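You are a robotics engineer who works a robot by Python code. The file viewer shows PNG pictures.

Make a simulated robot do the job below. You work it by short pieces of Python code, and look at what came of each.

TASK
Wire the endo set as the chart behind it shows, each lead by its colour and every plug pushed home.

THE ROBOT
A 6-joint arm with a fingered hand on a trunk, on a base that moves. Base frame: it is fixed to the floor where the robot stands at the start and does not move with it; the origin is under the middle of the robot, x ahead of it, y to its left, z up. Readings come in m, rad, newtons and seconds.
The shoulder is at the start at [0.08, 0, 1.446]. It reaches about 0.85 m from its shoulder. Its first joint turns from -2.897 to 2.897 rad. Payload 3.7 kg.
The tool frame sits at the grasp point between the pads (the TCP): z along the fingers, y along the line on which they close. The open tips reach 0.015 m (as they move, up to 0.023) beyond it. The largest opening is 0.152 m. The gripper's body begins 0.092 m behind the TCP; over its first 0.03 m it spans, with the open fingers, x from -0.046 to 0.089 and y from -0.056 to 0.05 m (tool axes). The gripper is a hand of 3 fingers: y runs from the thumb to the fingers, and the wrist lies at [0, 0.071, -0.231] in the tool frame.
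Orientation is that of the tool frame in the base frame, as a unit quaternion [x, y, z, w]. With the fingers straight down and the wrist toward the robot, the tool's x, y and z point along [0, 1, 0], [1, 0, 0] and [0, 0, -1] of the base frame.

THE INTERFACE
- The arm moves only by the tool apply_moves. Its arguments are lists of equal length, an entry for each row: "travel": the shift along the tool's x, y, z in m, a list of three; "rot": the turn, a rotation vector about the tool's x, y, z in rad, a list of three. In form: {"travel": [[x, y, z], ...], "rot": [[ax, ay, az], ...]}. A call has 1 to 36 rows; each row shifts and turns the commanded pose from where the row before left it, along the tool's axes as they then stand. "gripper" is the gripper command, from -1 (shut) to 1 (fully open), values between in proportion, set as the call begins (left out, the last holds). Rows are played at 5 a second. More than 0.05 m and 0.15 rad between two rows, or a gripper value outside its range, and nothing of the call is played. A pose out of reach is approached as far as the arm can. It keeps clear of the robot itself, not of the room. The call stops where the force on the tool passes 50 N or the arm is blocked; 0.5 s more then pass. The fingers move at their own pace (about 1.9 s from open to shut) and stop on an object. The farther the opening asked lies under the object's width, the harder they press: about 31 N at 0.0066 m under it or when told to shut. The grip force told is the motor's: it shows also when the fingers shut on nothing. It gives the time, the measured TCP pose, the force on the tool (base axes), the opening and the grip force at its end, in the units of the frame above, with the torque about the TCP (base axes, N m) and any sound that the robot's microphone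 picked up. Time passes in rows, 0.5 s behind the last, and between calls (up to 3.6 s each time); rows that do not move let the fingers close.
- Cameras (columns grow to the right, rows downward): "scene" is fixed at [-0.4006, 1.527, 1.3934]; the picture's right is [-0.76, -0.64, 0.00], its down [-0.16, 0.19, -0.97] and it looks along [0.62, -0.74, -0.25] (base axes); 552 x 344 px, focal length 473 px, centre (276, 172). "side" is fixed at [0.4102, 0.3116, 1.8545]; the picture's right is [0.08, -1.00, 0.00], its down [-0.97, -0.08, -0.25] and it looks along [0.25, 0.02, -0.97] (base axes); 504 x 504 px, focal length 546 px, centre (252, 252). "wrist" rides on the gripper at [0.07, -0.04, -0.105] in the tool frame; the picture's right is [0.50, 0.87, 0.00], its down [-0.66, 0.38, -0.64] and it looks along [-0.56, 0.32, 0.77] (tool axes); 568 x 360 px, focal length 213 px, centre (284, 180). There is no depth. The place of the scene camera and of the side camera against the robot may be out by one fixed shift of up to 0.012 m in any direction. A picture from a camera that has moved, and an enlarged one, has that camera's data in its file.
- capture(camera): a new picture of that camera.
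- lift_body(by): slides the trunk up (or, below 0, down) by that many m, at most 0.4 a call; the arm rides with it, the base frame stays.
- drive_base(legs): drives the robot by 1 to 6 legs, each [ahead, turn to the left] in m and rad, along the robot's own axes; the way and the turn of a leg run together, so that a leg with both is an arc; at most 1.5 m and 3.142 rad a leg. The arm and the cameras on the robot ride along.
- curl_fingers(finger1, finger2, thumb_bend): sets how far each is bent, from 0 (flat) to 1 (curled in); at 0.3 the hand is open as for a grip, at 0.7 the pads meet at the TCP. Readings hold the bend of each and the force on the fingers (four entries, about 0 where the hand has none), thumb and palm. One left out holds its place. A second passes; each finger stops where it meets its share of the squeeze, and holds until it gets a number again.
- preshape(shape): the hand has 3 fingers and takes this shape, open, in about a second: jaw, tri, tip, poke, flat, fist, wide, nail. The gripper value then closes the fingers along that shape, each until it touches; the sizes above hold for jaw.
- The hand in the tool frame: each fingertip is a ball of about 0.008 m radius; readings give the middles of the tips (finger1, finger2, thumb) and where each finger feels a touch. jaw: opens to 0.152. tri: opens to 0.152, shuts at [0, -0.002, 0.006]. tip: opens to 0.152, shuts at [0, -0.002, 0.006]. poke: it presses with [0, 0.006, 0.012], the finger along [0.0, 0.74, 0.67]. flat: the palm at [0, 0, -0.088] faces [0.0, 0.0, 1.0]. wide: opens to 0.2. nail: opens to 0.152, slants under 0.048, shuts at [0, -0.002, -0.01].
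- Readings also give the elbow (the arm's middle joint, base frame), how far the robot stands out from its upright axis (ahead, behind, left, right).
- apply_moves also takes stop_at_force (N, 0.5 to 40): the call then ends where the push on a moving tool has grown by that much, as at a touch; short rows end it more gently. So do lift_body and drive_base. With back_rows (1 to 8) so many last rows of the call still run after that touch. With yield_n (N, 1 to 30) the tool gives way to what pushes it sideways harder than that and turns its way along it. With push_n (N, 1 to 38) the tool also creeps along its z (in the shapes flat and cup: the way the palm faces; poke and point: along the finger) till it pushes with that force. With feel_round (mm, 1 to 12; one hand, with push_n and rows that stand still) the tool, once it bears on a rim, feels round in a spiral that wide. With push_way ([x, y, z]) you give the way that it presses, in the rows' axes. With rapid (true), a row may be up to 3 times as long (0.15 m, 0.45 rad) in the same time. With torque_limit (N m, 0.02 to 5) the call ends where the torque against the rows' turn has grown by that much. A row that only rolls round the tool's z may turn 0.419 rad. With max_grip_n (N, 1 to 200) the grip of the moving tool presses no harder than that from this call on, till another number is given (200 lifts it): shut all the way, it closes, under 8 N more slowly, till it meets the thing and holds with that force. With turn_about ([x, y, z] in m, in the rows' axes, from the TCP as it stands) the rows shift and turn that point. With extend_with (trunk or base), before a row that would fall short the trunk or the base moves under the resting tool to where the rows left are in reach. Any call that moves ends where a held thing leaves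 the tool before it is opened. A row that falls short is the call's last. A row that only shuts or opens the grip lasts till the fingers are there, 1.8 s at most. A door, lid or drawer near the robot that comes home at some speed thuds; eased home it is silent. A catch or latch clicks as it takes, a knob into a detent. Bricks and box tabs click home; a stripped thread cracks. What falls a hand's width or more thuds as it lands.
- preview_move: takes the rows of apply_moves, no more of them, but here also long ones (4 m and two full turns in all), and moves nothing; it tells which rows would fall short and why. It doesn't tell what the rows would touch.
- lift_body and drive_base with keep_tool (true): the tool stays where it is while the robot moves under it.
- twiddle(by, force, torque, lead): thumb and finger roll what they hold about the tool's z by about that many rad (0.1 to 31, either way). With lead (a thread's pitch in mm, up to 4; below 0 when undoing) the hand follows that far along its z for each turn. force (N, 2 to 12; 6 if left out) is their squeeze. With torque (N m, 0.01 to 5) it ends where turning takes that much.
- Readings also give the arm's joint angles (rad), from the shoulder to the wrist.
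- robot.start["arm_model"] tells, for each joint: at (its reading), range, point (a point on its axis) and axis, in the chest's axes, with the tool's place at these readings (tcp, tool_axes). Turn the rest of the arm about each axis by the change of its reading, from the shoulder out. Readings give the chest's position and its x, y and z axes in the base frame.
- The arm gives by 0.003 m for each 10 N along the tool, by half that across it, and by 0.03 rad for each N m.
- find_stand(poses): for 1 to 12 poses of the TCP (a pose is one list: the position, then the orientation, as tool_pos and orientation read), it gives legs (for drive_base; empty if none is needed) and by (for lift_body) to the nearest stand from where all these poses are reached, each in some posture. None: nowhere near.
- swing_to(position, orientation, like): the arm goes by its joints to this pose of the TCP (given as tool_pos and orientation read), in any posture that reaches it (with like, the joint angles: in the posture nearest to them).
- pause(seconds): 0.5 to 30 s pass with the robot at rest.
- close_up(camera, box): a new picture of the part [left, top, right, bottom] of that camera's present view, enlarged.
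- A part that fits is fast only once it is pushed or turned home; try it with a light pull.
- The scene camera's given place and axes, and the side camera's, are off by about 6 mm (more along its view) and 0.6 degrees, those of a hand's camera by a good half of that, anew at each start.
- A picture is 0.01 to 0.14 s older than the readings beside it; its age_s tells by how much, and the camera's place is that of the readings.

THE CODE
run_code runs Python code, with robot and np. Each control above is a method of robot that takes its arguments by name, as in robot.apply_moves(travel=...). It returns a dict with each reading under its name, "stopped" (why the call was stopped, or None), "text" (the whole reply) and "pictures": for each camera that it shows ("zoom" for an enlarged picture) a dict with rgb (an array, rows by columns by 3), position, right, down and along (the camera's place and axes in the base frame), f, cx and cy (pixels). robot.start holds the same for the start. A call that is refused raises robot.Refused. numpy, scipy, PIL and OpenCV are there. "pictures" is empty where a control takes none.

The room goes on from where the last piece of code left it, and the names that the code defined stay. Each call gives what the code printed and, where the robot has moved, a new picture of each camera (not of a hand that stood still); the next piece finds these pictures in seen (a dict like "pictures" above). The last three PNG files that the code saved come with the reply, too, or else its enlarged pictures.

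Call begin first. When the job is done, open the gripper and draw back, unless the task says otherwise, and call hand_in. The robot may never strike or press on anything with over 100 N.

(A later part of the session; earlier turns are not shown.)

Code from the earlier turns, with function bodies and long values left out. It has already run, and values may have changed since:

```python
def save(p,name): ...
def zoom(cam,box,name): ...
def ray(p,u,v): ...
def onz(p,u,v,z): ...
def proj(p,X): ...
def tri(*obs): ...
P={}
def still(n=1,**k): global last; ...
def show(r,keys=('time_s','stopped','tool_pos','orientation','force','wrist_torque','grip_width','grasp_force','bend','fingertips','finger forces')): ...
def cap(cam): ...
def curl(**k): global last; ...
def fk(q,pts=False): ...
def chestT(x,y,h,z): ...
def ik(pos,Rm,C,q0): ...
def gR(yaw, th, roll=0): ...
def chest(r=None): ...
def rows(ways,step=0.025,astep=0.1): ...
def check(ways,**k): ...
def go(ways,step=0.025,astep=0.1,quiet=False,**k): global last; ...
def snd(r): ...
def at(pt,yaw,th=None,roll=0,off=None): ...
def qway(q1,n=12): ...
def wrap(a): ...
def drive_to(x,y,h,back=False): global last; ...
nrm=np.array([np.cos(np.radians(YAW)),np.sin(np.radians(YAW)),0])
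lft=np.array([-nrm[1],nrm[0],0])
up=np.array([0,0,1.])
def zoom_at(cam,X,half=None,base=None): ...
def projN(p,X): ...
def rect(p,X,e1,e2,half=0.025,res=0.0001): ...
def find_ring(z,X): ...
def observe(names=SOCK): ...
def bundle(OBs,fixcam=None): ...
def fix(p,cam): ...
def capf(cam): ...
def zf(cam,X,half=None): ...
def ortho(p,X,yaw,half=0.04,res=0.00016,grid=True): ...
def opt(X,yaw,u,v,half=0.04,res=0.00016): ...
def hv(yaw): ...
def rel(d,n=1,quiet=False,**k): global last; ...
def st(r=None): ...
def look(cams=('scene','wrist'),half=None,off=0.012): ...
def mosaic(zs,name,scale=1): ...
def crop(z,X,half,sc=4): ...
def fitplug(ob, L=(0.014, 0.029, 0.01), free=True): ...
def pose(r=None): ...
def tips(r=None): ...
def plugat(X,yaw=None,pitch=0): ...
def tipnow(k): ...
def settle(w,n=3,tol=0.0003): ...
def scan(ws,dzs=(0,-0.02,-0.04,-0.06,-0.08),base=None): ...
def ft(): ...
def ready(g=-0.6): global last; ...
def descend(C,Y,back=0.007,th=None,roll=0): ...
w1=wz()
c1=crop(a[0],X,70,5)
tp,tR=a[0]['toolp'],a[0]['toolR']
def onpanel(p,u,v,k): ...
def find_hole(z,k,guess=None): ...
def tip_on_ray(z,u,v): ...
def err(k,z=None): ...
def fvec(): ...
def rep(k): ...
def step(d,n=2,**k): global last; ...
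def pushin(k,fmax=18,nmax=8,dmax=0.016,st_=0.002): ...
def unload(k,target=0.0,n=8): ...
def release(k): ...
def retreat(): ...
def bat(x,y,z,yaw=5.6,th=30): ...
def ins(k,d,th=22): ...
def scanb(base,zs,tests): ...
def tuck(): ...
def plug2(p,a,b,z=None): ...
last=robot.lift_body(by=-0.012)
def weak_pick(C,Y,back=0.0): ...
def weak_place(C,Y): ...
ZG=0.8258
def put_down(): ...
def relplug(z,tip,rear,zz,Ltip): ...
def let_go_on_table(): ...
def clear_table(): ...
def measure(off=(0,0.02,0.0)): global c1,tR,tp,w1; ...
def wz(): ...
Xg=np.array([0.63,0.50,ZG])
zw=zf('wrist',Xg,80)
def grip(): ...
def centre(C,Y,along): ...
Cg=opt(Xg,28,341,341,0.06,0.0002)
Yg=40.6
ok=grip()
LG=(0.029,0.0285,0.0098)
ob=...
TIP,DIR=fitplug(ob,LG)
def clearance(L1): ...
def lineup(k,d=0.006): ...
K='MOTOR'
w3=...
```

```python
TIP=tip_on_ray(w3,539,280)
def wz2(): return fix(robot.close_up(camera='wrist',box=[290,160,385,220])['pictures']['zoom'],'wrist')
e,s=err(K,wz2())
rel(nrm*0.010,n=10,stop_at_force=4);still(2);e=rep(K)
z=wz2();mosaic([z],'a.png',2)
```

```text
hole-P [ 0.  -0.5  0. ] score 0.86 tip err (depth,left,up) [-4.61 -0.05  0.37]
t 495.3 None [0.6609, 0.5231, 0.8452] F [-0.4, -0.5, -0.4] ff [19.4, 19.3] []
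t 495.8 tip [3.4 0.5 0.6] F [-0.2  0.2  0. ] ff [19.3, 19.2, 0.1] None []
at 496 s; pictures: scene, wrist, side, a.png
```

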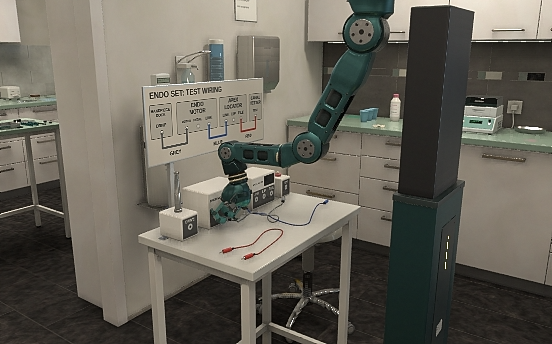

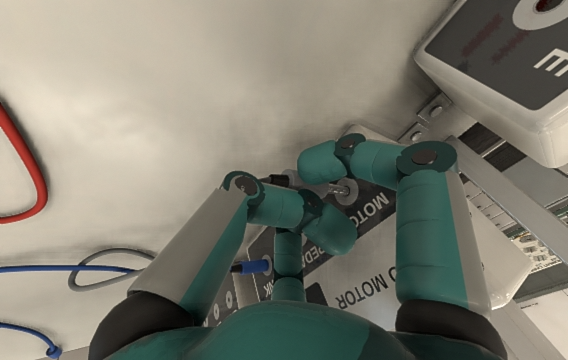

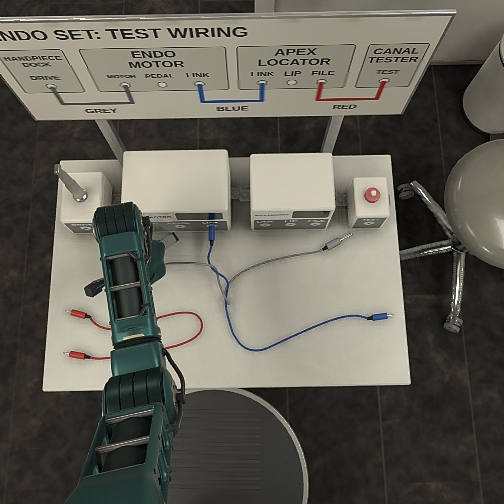

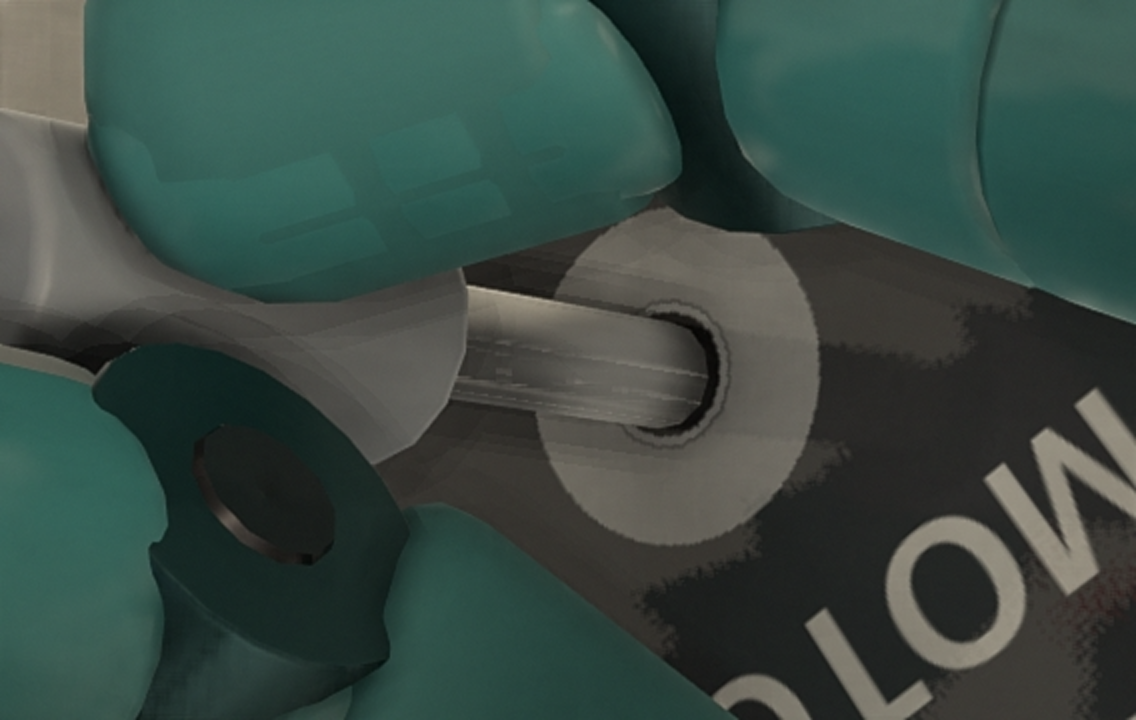

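```python
def pushin(k,fmax=20,nmax=20,dmax=0.016,st_=0.0025,after=1):
    snap=None
    for i in range(nmax):
        F=fvec()
        if -F[0]>fmax: break
        c=lft*np.clip(F[1]*0.0003,-0.001,0.001)+up*np.clip(F[2]*0.0004+0.0002,-0.001,0.0015)
        step(nrm*st_+c);e=rep(k)
        if 'heard' in last['text'] and snap is None: snap=i
        if snap is not None and i-snap>=after: break
        if last['stopped'] or e[0]>dmax*1000 or min(last['finger forces'][:2])<3: break
    st();return snap is not None
ok=pushin(K,fmax=22,nmax=20,dmax=0.033);print(ok)
mosaic([wz()],'a.png',2)
```

```text
t 496.7 tip [ 6.9 -0.   1. ] F [-0.4  0.1 -0.1] ff [19.3, 19.6, 0.1] None []
t 497.6 tip [ 9.6  0.7 -0.2] F [-1.5 -0.1 -0.1] ff [19.7, 20.2, 0.0] None []
t 498.6 tip [10.3  0.6 -0.5] F [-4.2 -0.5 -0.2] ff [21.0, 21.7, 0.0] None []
t 499.4 tip [15.3  1.6  0.7] F [-3.7 -1.1 -0.7] ff [20.5, 21.6, 0.0] None []
t 500.3 tip [15.7  1.  -1.3] F [-3.5 -0.3 -0.6] ff [20.6, 21.3, 0.1] None []
t 501.2 tip [17.3  0.6  0. ] F [-4.   0.2  0.4] ff [21.3, 20.8, 0.0] None []
t 502.1 tip [18.  -1.3  0.2] F [-6.7  0.4 -0.6] ff [22.7, 21.8, 0.1] None []
t 503.0 tip [19.1  0.6 -0.9] F [-8.7  0.8  0.2] ff [24.3, 22.3, 0.0] None []
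t 503.9 tip [21.  -0.1 -0.3] F [-11.9   1.   -0.5] ff [25.7, 23.9, 0.1] None []
t 504.8 tip [25.   0.5 -1.6] F [-8.7  0.7 -0.3] ff [24.4, 23.7, 0.0] None []
t 505.7 tip [27.6  0.6  1. ] F [-9.1  1.3 -1. ] ff [25.2, 23.6, 0.0] None []
t 506.6 tip [29.2 -0.  -0.2] F [-11.1   0.4  -0.9] ff [24.8, 25.9, 0.0] None []
t 507.8 tip [30.7 -0.5 -0. ] F [-14.1   0.3  -0.2] ff [25.5, 29.0, 0.1] None []
t 508.7 tip [29.5  0.1  0.5] F [-18.5   0.2   1.5] ff [26.4, 33.1, 0.0] None ['heard: snap']
t 509.6 tip [30.1  0.5 -0.9] F [-21.3  -0.1  -1.9] ff [27.9, 35.9, 0.1] None []
  bend [0.73, 0.73, 1.0] tips [[0.0132, 0.007, -0.0133], [-0.0126, 0.0072, -0.013]] ff [27.9, 35.9] touch [[0.0067, 0.0076, -0.0108], [-0.007, 0.0071, -0.0118], None] F [-21.22, -2.21, -1.87] None
True
at 510 s; pictures: scene, wrist, side, a.png
```

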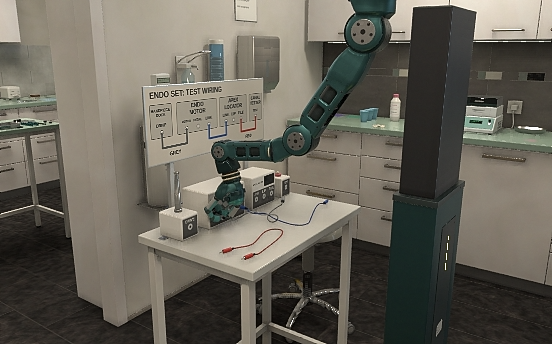

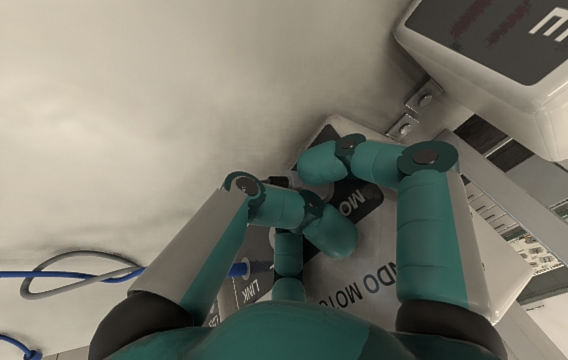

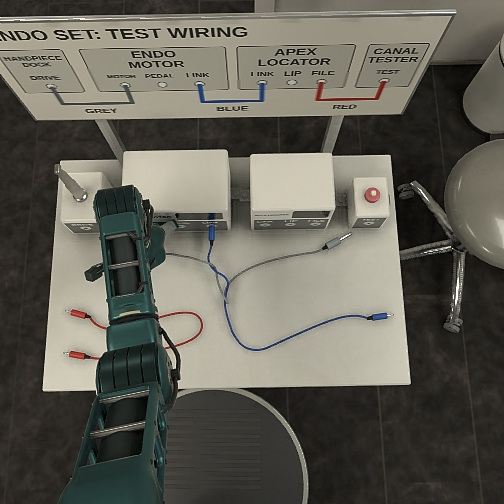

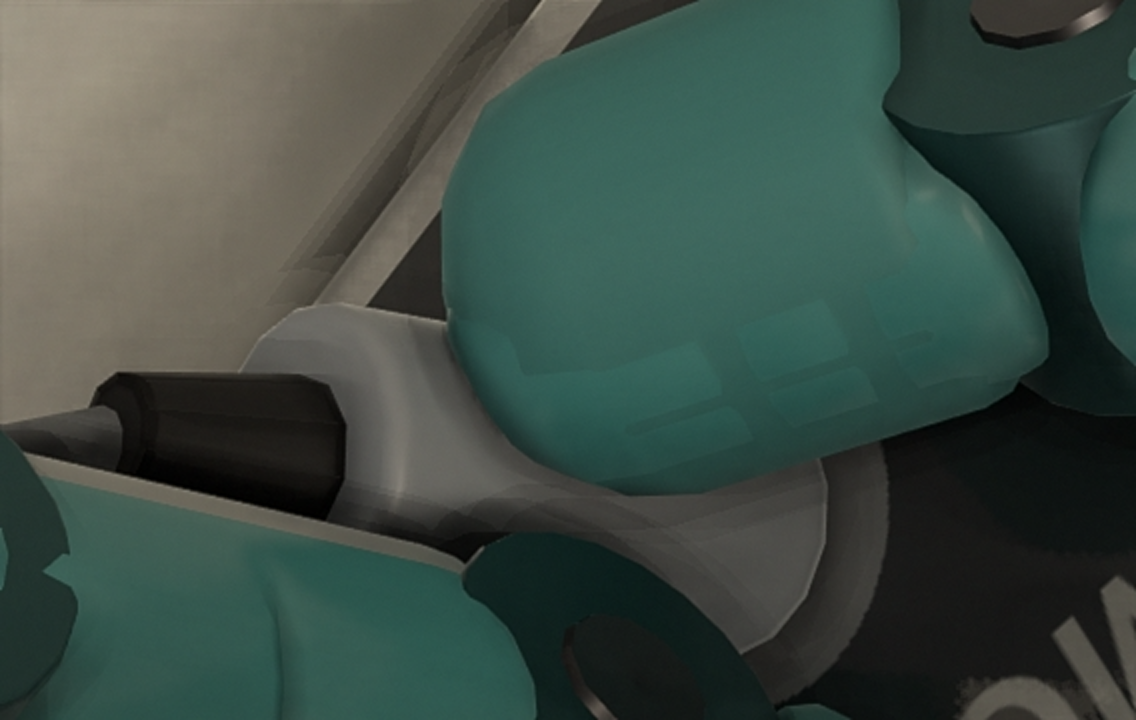

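```python
def finish(k):
    unload(k);print('pull');unload(k,3.5,4);print('relax');unload(k,0.8)
    still(1,max_grip_n=3);curl(finger1=0.55,finger2=0.55);st()
    still(2);st()
    if max(last['finger forces'][:2])>4: print('still pressing');return False
    for i in range(3):
        rel(-nrm*0.003,n=2,stop_at_force=7,quiet=True);st()
        if last['stopped'] and 'left the tool' not in last['stopped']: return False
    rel(-nrm*0.02+up*0.033,n=5,stop_at_force=5);st()
    return not last['stopped']
ok=finish(K)
if ok:
    w=[at([0.62,0.45,0.91],0,38),at([0.64,0.27,0.90],0,33)];print(check(w));go(w)
z=zf('scene',P[K]);mosaic([crop(z,P[K]-nrm*0.015,100,3),zf('side',P[K]-nrm*0.01)],'b.png');mosaic([zf('side',[0.6,0.42,0.82],90),zf('scene',[0.6,0.36,0.82],55)],'a.png',1.4)
```

```text
t 510.5 tip [29.2  0.  -0.2] F [-15.8  -0.1  -1.1] ff [25.6, 32.8, 0.0] None []
t 511.4 tip [29.   0.1 -0. ] F [-9.7 -0.2 -2.2] ff [23.6, 29.5, 0.1] None []
t 512.3 tip [29.6  0.   1. ] F [-5.5 -1.  -0.6] ff [21.9, 26.2, 0.0] None []
t 513.2 tip [28.7  1.2 -0.6] F [-1.2 -0.1  0.3] ff [20.9, 23.1, 0.1] None []
t 514.1 tip [28.8  1.2 -0.6] F [-0.1 -0.4  0.2] ff [20.9, 23.2, 0.1] None []
pull
t 515.0 tip [28.8  1.2 -0.6] F [-1.1 -0.5  0.7] ff [20.8, 23.3, 0.1] None []
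t 515.9 tip [28.5  1.3 -0.5] F [ 2.7 -0.5  0.5] ff [19.2, 20.8, 0.0] None []
relax
t 516.8 tip [28.8 -0.2  1.1] F [3.5 1.2 0.6] ff [19.7, 19.5, 0.1] None []
t 517.7 tip [28.8 -0.   1. ] F [ 3.3 -0.4  0.5] ff [19.1, 20.0, 0.0] None []
t 518.6 tip [28.9 -0.2  0.8] F [2.3 0.9 0.4] ff [19.5, 20.3, 0.1] None []
t 519.5 tip [28.9 -0.2  0.7] F [-0.8  1.9  0. ] ff [20.9, 20.5, 0.1] None []
t 520.4 tip [28.9 -0.3  0.7] F [-0.5  0.8 -0.3] ff [20.2, 20.6, 0.1] None []
t 521.3 tip [28.9 -0.   1.1] F [-1.7 -0.8 -1.5] ff [20.6, 22.1, 0.1] None []
t 522.2 tip [28.6  1.2  1.7] F [ 0.2 -2.  -0.2] ff [19.0, 21.1, 0.0] None []
t 523.1 tip [28.6  1.4  1.3] F [ 2.6 -1.9  0.8] ff [18.2, 20.3, 0.0] None []
  bend [0.68, 0.69, 1.0] tips [[0.0185, 0.0115, -0.0079], [-0.0176, 0.0109, -0.0087]] ff [0.0, 2.1] touch [None, [-0.0365, 0.0299, -0.0122], None] F [0.13, -0.12, 0.74] None
  bend [0.64, 0.69, 1.0] tips [[0.0237, 0.0135, -0.0051], [-0.0179, 0.0101, -0.0094]] ff [0.0, 2.8] touch [None, [-0.0378, 0.0298, -0.0119], None] F [-2.52, 0.48, -0.22] None
  bend [0.61, 0.67, 1.0] tips [[0.0272, 0.0152, -0.0041], [-0.0211, 0.0124, -0.0077]] ff [0.1, 0.6] touch [None, [-0.0385, 0.0309, -0.0124], None] F [-0.9, 0.7, -0.1] None
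  bend [0.6, 0.64, 1.0] tips [[0.0268, 0.0157, -0.0027], [-0.0228, 0.0129, -0.006]] ff [0.0, 0.0] touch None F [0.3, -0.2, -0.5] None
  bend [0.61, 0.65, 1.0] tips [[0.0252, 0.0141, 0.0001], [-0.0209, 0.0126, -0.0047]] ff [0.1, 0.0] touch None F [-0.2, 0.5, -1.1] None
t 530.4 None [0.6564, 0.5229, 0.8782] F [0.0, 0.2, 0.2] ff [0.0, 0.0] []
  bend [0.56, 0.61, 1.0] tips [[0.0316, 0.0183, 0.0048], [-0.0252, 0.0139, 0.0003]] ff [0.0, 0.0] touch None F [0.0, 0.2, 0.2] None
(np.float64(0.0), array([ 0.47,  0.15,  0.  ,  1.6 , -0.05, -1.87, -0.4 ]))
t 533.4 stop None pos [0.6382 0.2689 0.8905] err mm [-1.8 -1.1  4.8] deg [-0.4  -0.22 -0.03] F [-0.5, -0.1, -0.3] q [0.464, 0.148, 0.0, 1.621, -0.052, -1.874, -0.398] chest z 1.4361 []
at 533 s; pictures: scene, wrist, side, b.png, a.png
```

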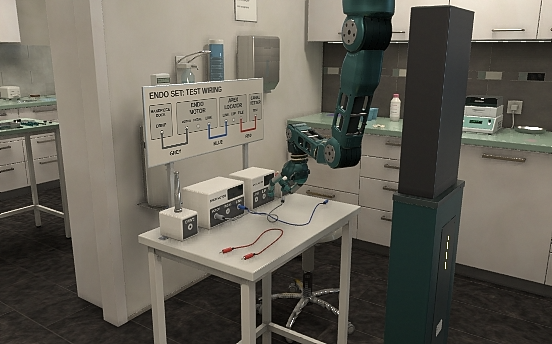

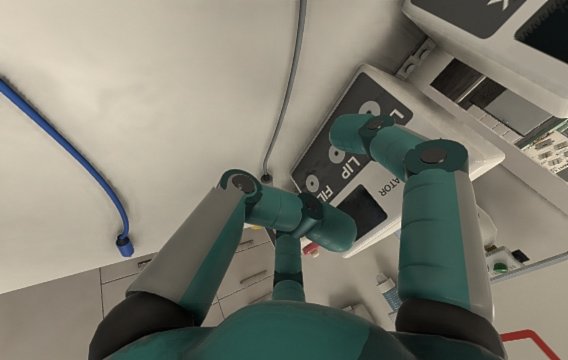

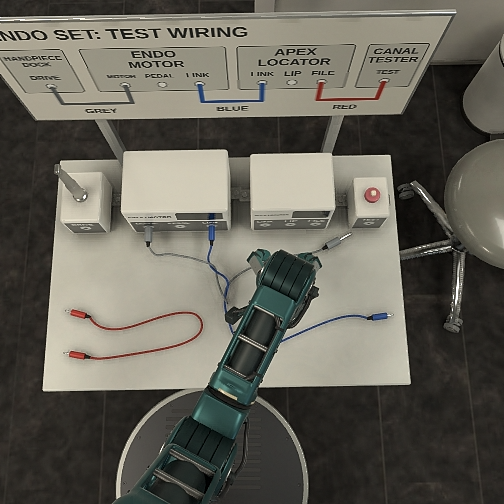

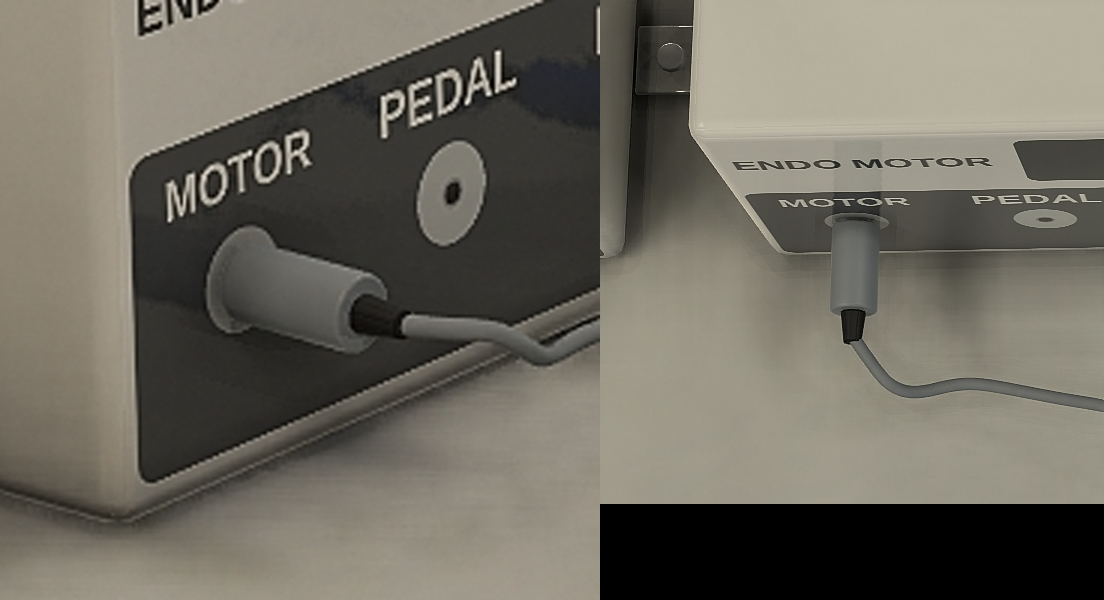

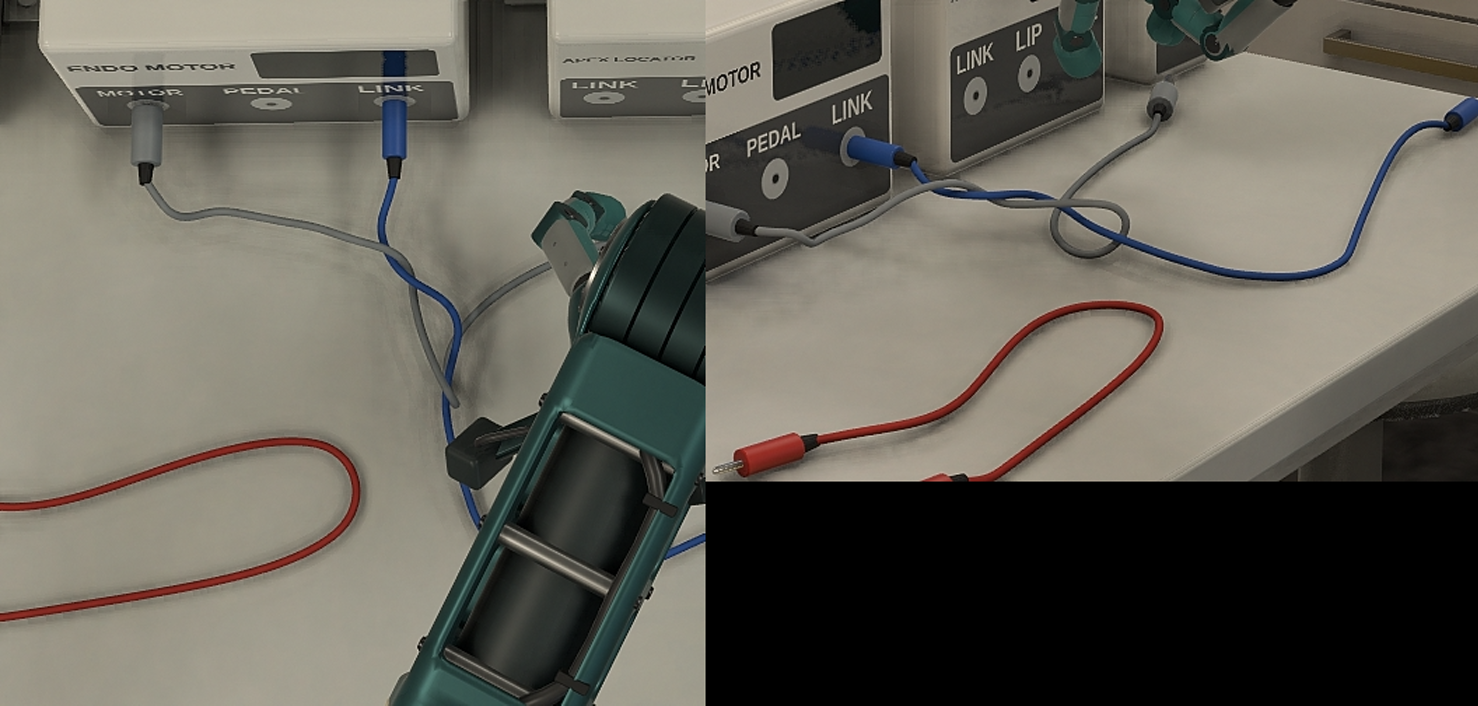

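```python
Xg=np.array([0.70,0.175,ZG]);zs=zf('side',Xg,50);mosaic([ortho(zs,Xg,0,half=0.06,res=0.0002)],'a.png')
still(1,max_grip_n=200);curl(finger1=0.6,finger2=0.6);curl(finger1=0.71,finger2=0.71);ft()
BL=np.mean(np.array(last['fingertips'][:2]),0)
w=[bat(0.70,0.20,0.88),bat(0.720,0.194,0.852)]
print(check(w+[bat(0.72,0.194,0.832)]))
go(w,step=0.012,stop_at_force=4);still(1);settle(w[-1],n=2,tol=0.001)
mosaic([zf('wrist',[0.71,0.18,0.825],80),zf('scene',[0.71,0.18,0.825])],'b.png',1.4)
```

```text
535.5 [0.7, 0.7, 1.0] [[0.0065, 0.0038, 0.0048], [-0.0072, 0.0038, 0.0059]] [0.0, 0.0]
(np.float64(0.0), array([ 0.56,  0.59,  0.  ,  0.72, -0.1 , -1.46, -0.56]))
t 541.0 stop None pos [0.7166 0.1949 0.8517] err mm [ 2.6  1.2 -3. ] deg [ 0.02  0.06 -0.17] F [0.0, -0.1, 0.3] q [0.553, 0.559, 0.0, 0.845, -0.094, -1.55, -0.562] chest z 1.4355 []
at 542 s; pictures: scene, wrist, side, a.png, b.png
```

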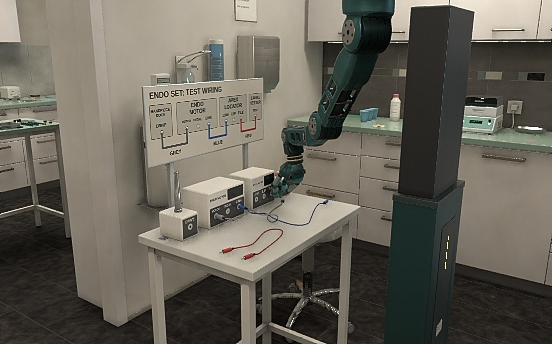

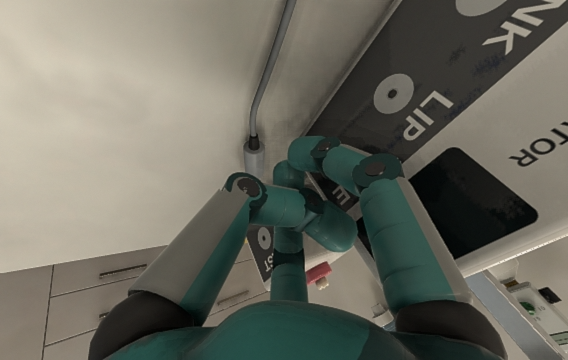

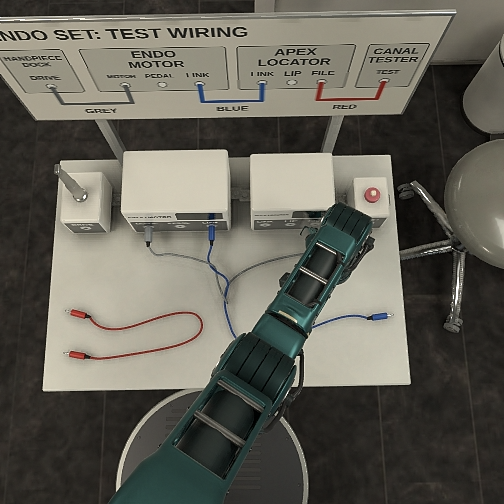

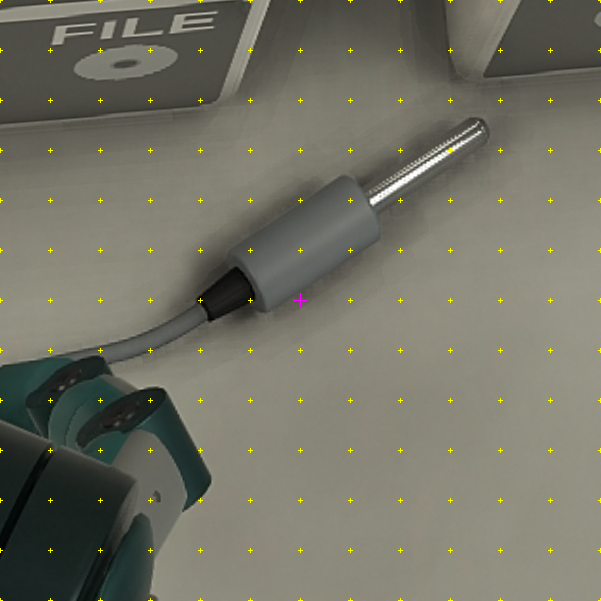

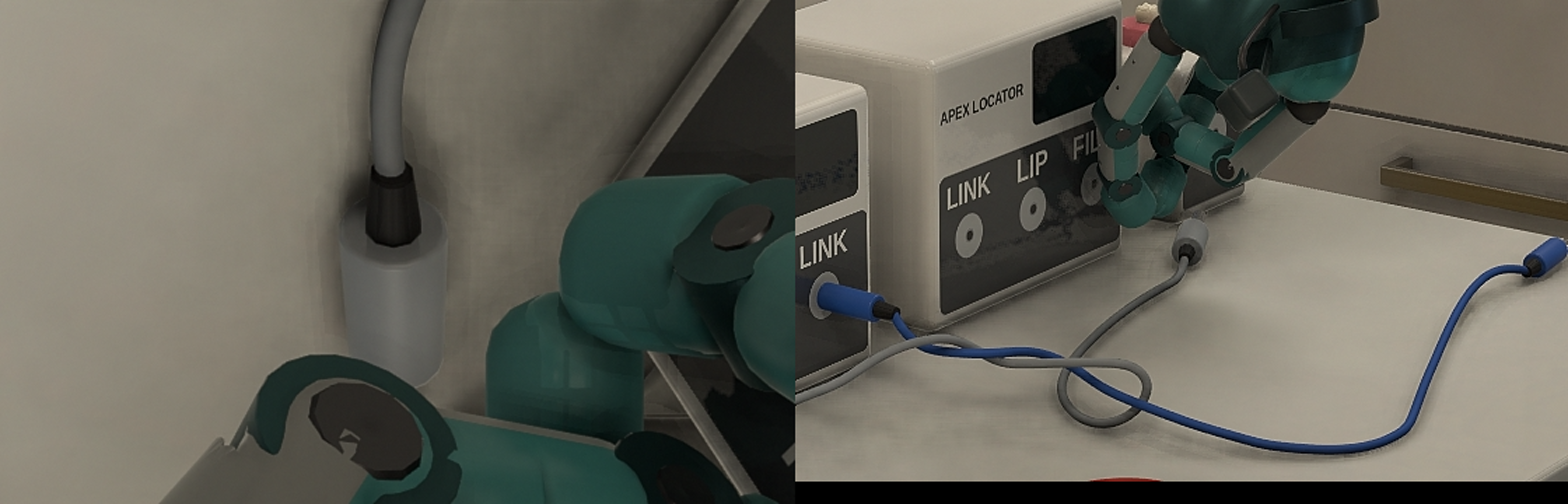

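```python
go([bat(0.722,0.195,0.8328)],step=0.002,stop_at_force=2.5);still(1);st();print(tips()[:2])
go([bat(0.695,0.186,0.8328),bat(0.66,0.180,0.8328)],step=0.003,stop_at_force=5);st()
z1=zf('wrist',[0.65,0.18,0.825],100)
rel([0.006,0,0.003],n=2,quiet=True);rel([0,0,0.03],n=4,stop_at_force=3,quiet=True)
w=[at([0.62,0.20,0.895],-30,30)];print(check(w));go(w);ready()
Xg=np.array([0.65,0.17,ZG]);zw=zf('wrist',Xg,90)
mosaic([z1,ortho(zw,Xg,-30,half=0.06,res=0.0002),zf('scene',Xg)],'a.png')
```

```text
t 544.4 stop None pos [0.7153 0.1958 0.8347] err mm [-0.7  1.1 -0.8] deg [ 0.06 -0.01 -0.25] F [0.5, 0.0, 0.2] q [0.552, 0.595, 0.0, 0.71, -0.094, -1.452, -0.55] chest z 1.4355 []
  bend [0.7, 0.7, 1.0] tips [[0.0065, 0.0038, 0.0048], [-0.0072, 0.0038, 0.0059]] ff [0.0, 0.0] touch None F [0.2, 0.18, -0.43] None
[[0.7205 0.2027 0.8324]
 [0.7223 0.1892 0.8315]]
t 549.7 stop None pos [0.6535 0.1801 0.8373] err mm [-0.5  0.3  1.8] deg [0.14 0.04 0.38] F [0.0, 0.3, 0.4] q [0.654, 0.384, 0.0, 1.089, -0.11, -1.607, -0.677] chest z 1.4355 []
  bend [0.7, 0.7, 1.0] tips [[0.0065, 0.0038, 0.0048], [-0.0072, 0.0038, 0.0059]] ff [0.1, 0.1] touch None F [0.0, 0.3, 0.4] None
(np.float64(0.0), array([ 0.57,  0.2 ,  0.  ,  1.53,  0.  , -1.91,  0.03]))
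t 554.1 stop None pos [0.618  0.1991 0.8802] err mm [-1.4 -1.3 -0.5] deg [-0.05  0.03 -0.35] F [0.2, -0.2, 0.6] q [0.574, 0.204, 0.0, 1.52, 0.005, -1.897, 0.033] chest z 1.4355 []
559.1 [0.68, 0.68, 1.0] [[0.02, 0.0129, -0.0097], [-0.0198, 0.0114, -0.0103]] [0.0, 0.1]
at 559 s; pictures: scene, wrist, side, a.png
```

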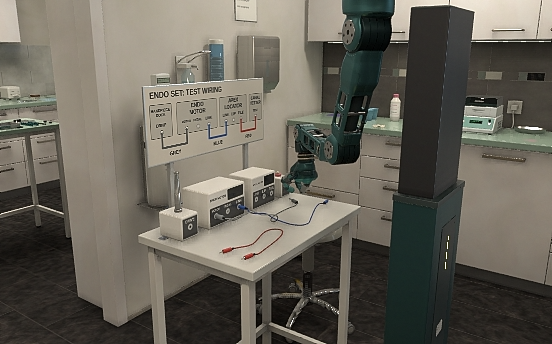

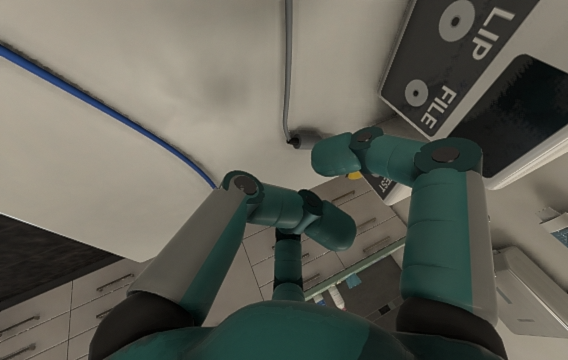

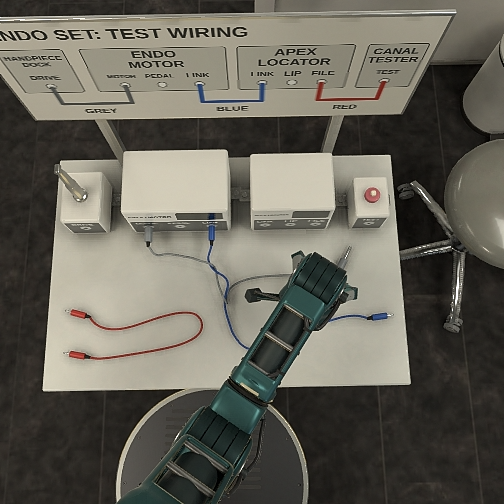

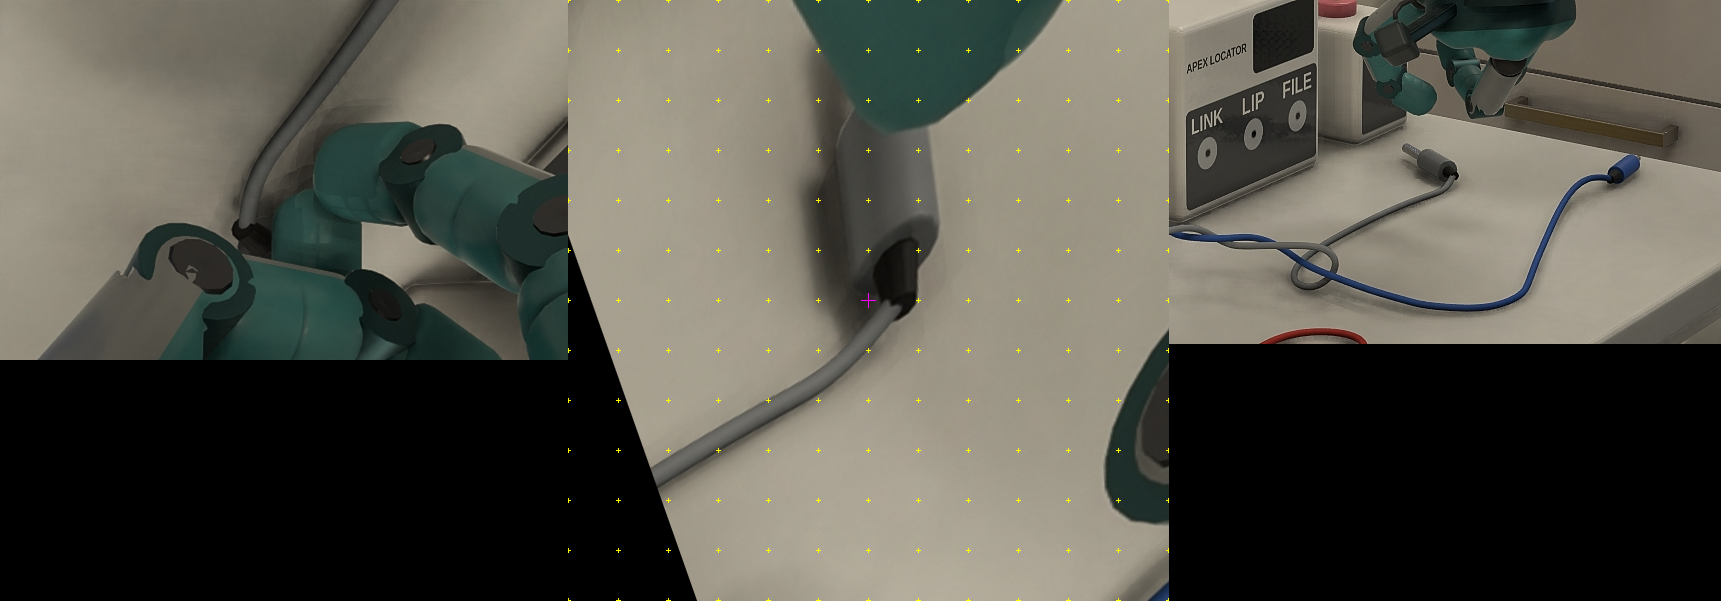

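```python
Cg=opt(Xg,-30,319,185,0.06,0.0002);Yg=-23;print(Cg)
w=[at(Cg+[0.004,0,0.048],Yg,27)];print(check(w));go(w);still(2)
zw=zf('wrist',Cg,70);mosaic([ortho(zw,Cg,Yg,half=0.05,res=0.0002)],'a.png')
```

```text
[0.668  0.1552 0.8258]
(np.float64(0.0), array([ 0.62,  0.47,  0.  ,  1.04, -0.03, -1.74, -0.14]))
t 560.3 stop None pos [0.672  0.1592 0.8612] err mm [1.4 3.4 1.6] deg [ 0.24  0.24 -0.08] F [-0.7, -0.6, 1.3] q [0.611, 0.478, 0.0, 1.031, -0.028, -1.738, -0.133] chest z 1.4355 []
at 561 s; pictures: scene, wrist, side, a.png
```

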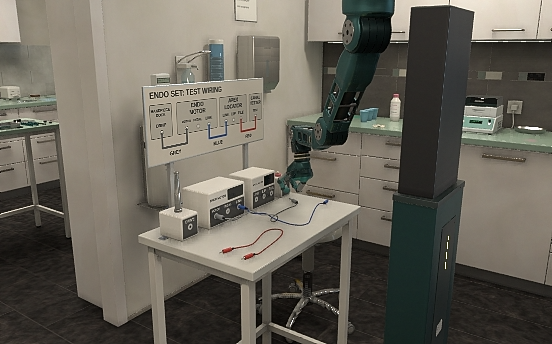

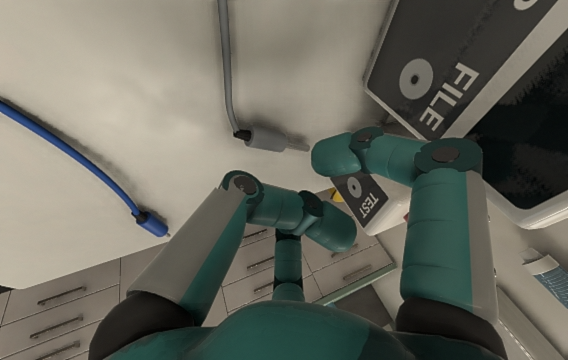

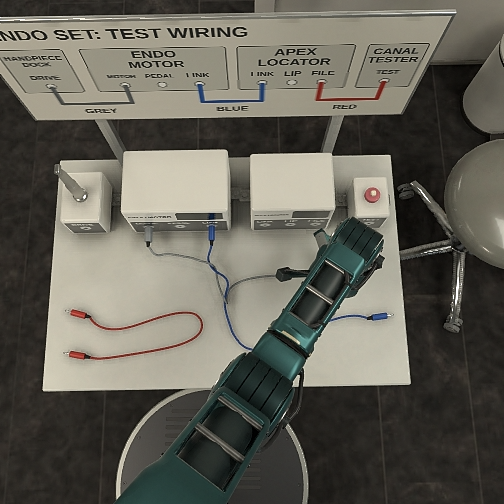

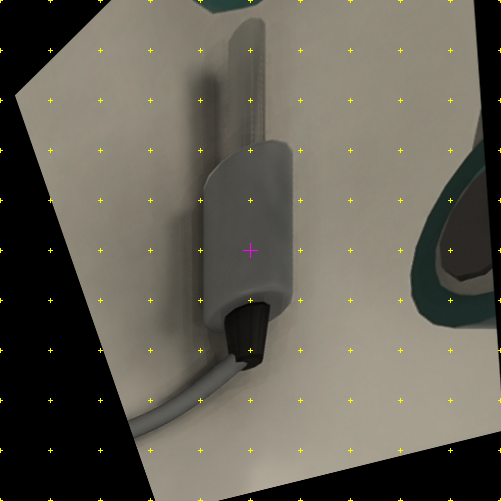

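```python
print(observe(['FILE','TEST','LIP']))
Cg=opt(Cg,Yg,248,238,0.05,0.0002);Yg=-23.3
descend(Cg,Yg,back=0.0085,th=24);clear_table();centre(Cg,Yg,-0.004);clear_table()
z=wz();ok=grip()
if ok: rel([0,0,0.02],n=4);st()
mosaic([z,wz()],'a.png',1.4)
```

```text
[('FILE', 19.4), ('TEST', 19.4)]
t 561.9 stop None pos [0.6609 0.1598 0.8341] err mm [0.4 0.9 0.2] deg [-0.2  -0.17  0.27] F [-0.1, -0.2, 0.3] q [0.618, 0.511, 0.0, 0.874, -0.04, -1.658, -0.136] chest z 1.4355 []
t 566.6 stop stopped in row 16: the force on the tool changed by as much as was asked; the commanded pose now lies on the row's line, as far along as the tool got pos [0.6604 0.159  0.8162] err mm [-0.1  0.1  5.4] deg [-0.23 -0.09 -0.32] F [0.4, 0.2, 0.6] q [0.618, 0.539, 0.0, 0.752, -0.037, -1.562, -0.124] chest z 1.4355 []
  bend [0.68, 0.68, 1.0] tips [[0.02, 0.0129, -0.0097], [-0.0198, 0.0114, -0.0103]] ff [0.5, 0.5] touch [[0.0185, 0.0041, -0.002], [-0.0172, 0.0039, -0.0023], None] F [-0.01, -0.2, 1.07] None
[[0.6755 0.1742 0.8304]
 [0.6581 0.1384 0.8304]
 [0.6708 0.1549 0.8653]]
  bend [0.68, 0.68, 1.0] tips [[0.02, 0.0129, -0.0097], [-0.0199, 0.0121, -0.0101]] ff [0.1, 0.0] touch None F [0.0, 0.06, 0.17] None
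along -0.0055 left -0.0
  bend [0.68, 0.68, 1.0] tips [[0.02, 0.0129, -0.0097], [-0.0199, 0.0121, -0.0101]] ff [0.1, 0.0] touch None F [0.0, 0.06, 0.17] None
  bend [0.72, 0.73, 1.0] tips [[0.0125, 0.0082, -0.0113], [-0.0127, 0.0071, -0.0106]] ff [17.6, 17.0] touch [[0.0072, 0.0081, -0.0076], [-0.0065, 0.008, -0.0071], None] F [0.28, -0.02, 1.06] None
  bend [0.73, 0.73, 1.0] tips [[0.0126, 0.0083, -0.0118], [-0.0131, 0.0073, -0.0117]] ff [18.2, 18.7] touch [[0.0066, 0.0081, -0.0094], [-0.0059, 0.0079, -0.0093], None] F [0.1, -0.2, 0.2] None
t 572.5 None [0.6597, 0.1588, 0.8456] F [0.6, 1.0, 0.7] ff [18.2, 18.9] []
  bend [0.73, 0.73, 1.0] tips [[0.0126, 0.0083, -0.0118], [-0.0131, 0.0073, -0.0117]] ff [18.2, 18.9] touch [[0.0063, 0.0081, -0.0094], [-0.0059, 0.0077, -0.009], None] F [0.6, 1.0, 0.7] None
at 572 s; pictures: scene, wrist, side, a.png
```

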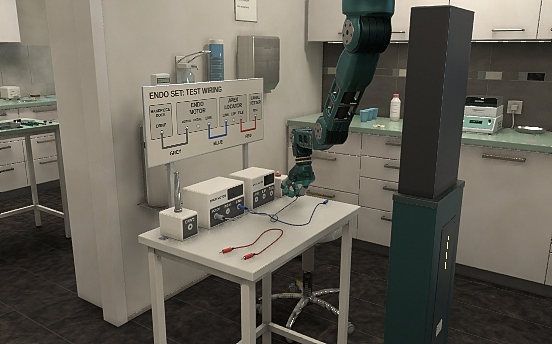

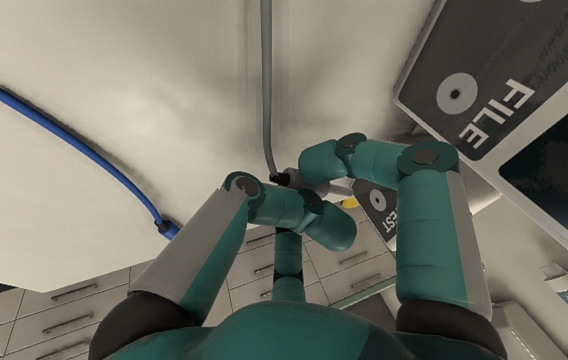

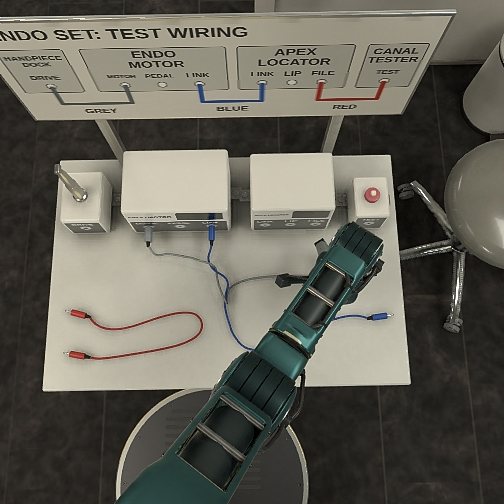

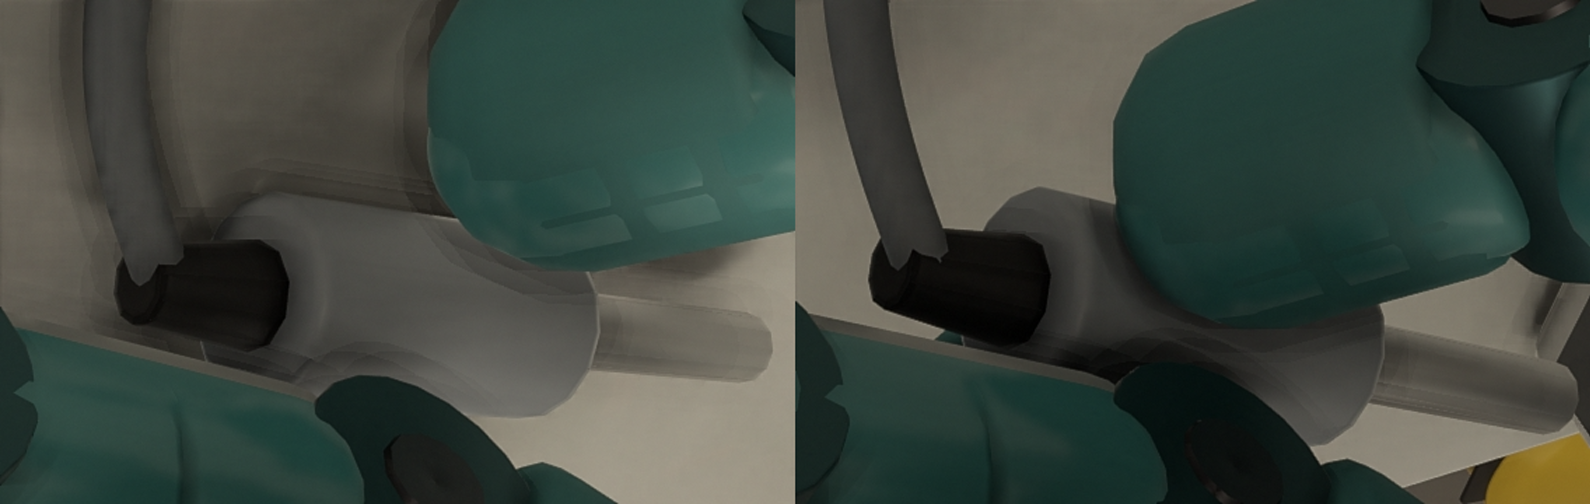

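```python
w=[at([0.61,0.21,0.89],-15,30),at([0.585,0.35,0.905],0,37),at([0.585,0.47,0.895],15,35)];c=check(w);print(c)
if c[0]<0.001:
    go(w,step=0.008,astep=0.05,stop_at_force=3.5);st()
z1=zf('scene',[0.6,0.40,0.83],55)
if not last['stopped']:
    w=[at([0.59,0.56,0.88],30,30),at([0.605,0.61,0.862],40,24)];c=check(w);print(c)
    if c[0]<0.001: go(w,step=0.008,astep=0.05,stop_at_force=3.5);st()
measure()
mosaic([z1,zf('scene',[0.6,0.42,0.83],60),zf('side',[0.58,0.36,0.83],100)],'c.png')
```

```text
(np.float64(0.0), array([-0.11, -0.09,  0.  ,  1.86, -0.01, -1.86, -0.08]))
t 587.0 stop None pos [0.5846 0.4705 0.8801] err mm [-0.9  0.4 -0.6] deg [ 0.19 -0.25  0.52] F [-0.4, 0.5, 1.0] q [-0.106, -0.094, 0.0, 1.857, -0.005, -1.843, -0.089] chest z 1.4355 []
  bend [0.73, 0.73, 1.0] tips [[0.0126, 0.0083, -0.0118], [-0.0131, 0.0073, -0.0117]] ff [18.2, 19.1] touch [[0.0068, 0.0082, -0.0101], [-0.0058, 0.0083, -0.0094], None] F [-0.4, 0.5, 1.0] None
(np.float64(0.0), array([-0.44,  0.25,  0.  ,  1.36, -0.05, -1.88, -0.19]))
t 593.2 stop None pos [0.6059 0.6088 0.8489] err mm [2.6 0.3 1.1] deg [-0.26  0.07 -0.3 ] F [0.9, -0.1, -0.4] q [-0.44, 0.255, 0.0, 1.347, -0.054, -1.878, -0.185] chest z 1.4355 []
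  bend [0.73, 0.73, 1.0] tips [[0.0133, 0.0073, -0.0123], [-0.0118, 0.0072, -0.0116]] ff [18.4, 19.5] touch [[0.0075, 0.0087, -0.01], [-0.007, 0.0068, -0.0096], None] F [0.9, -0.1, -0.4] None
at 594 s; pictures: scene, wrist, side, a.png, b.png, c.png
```

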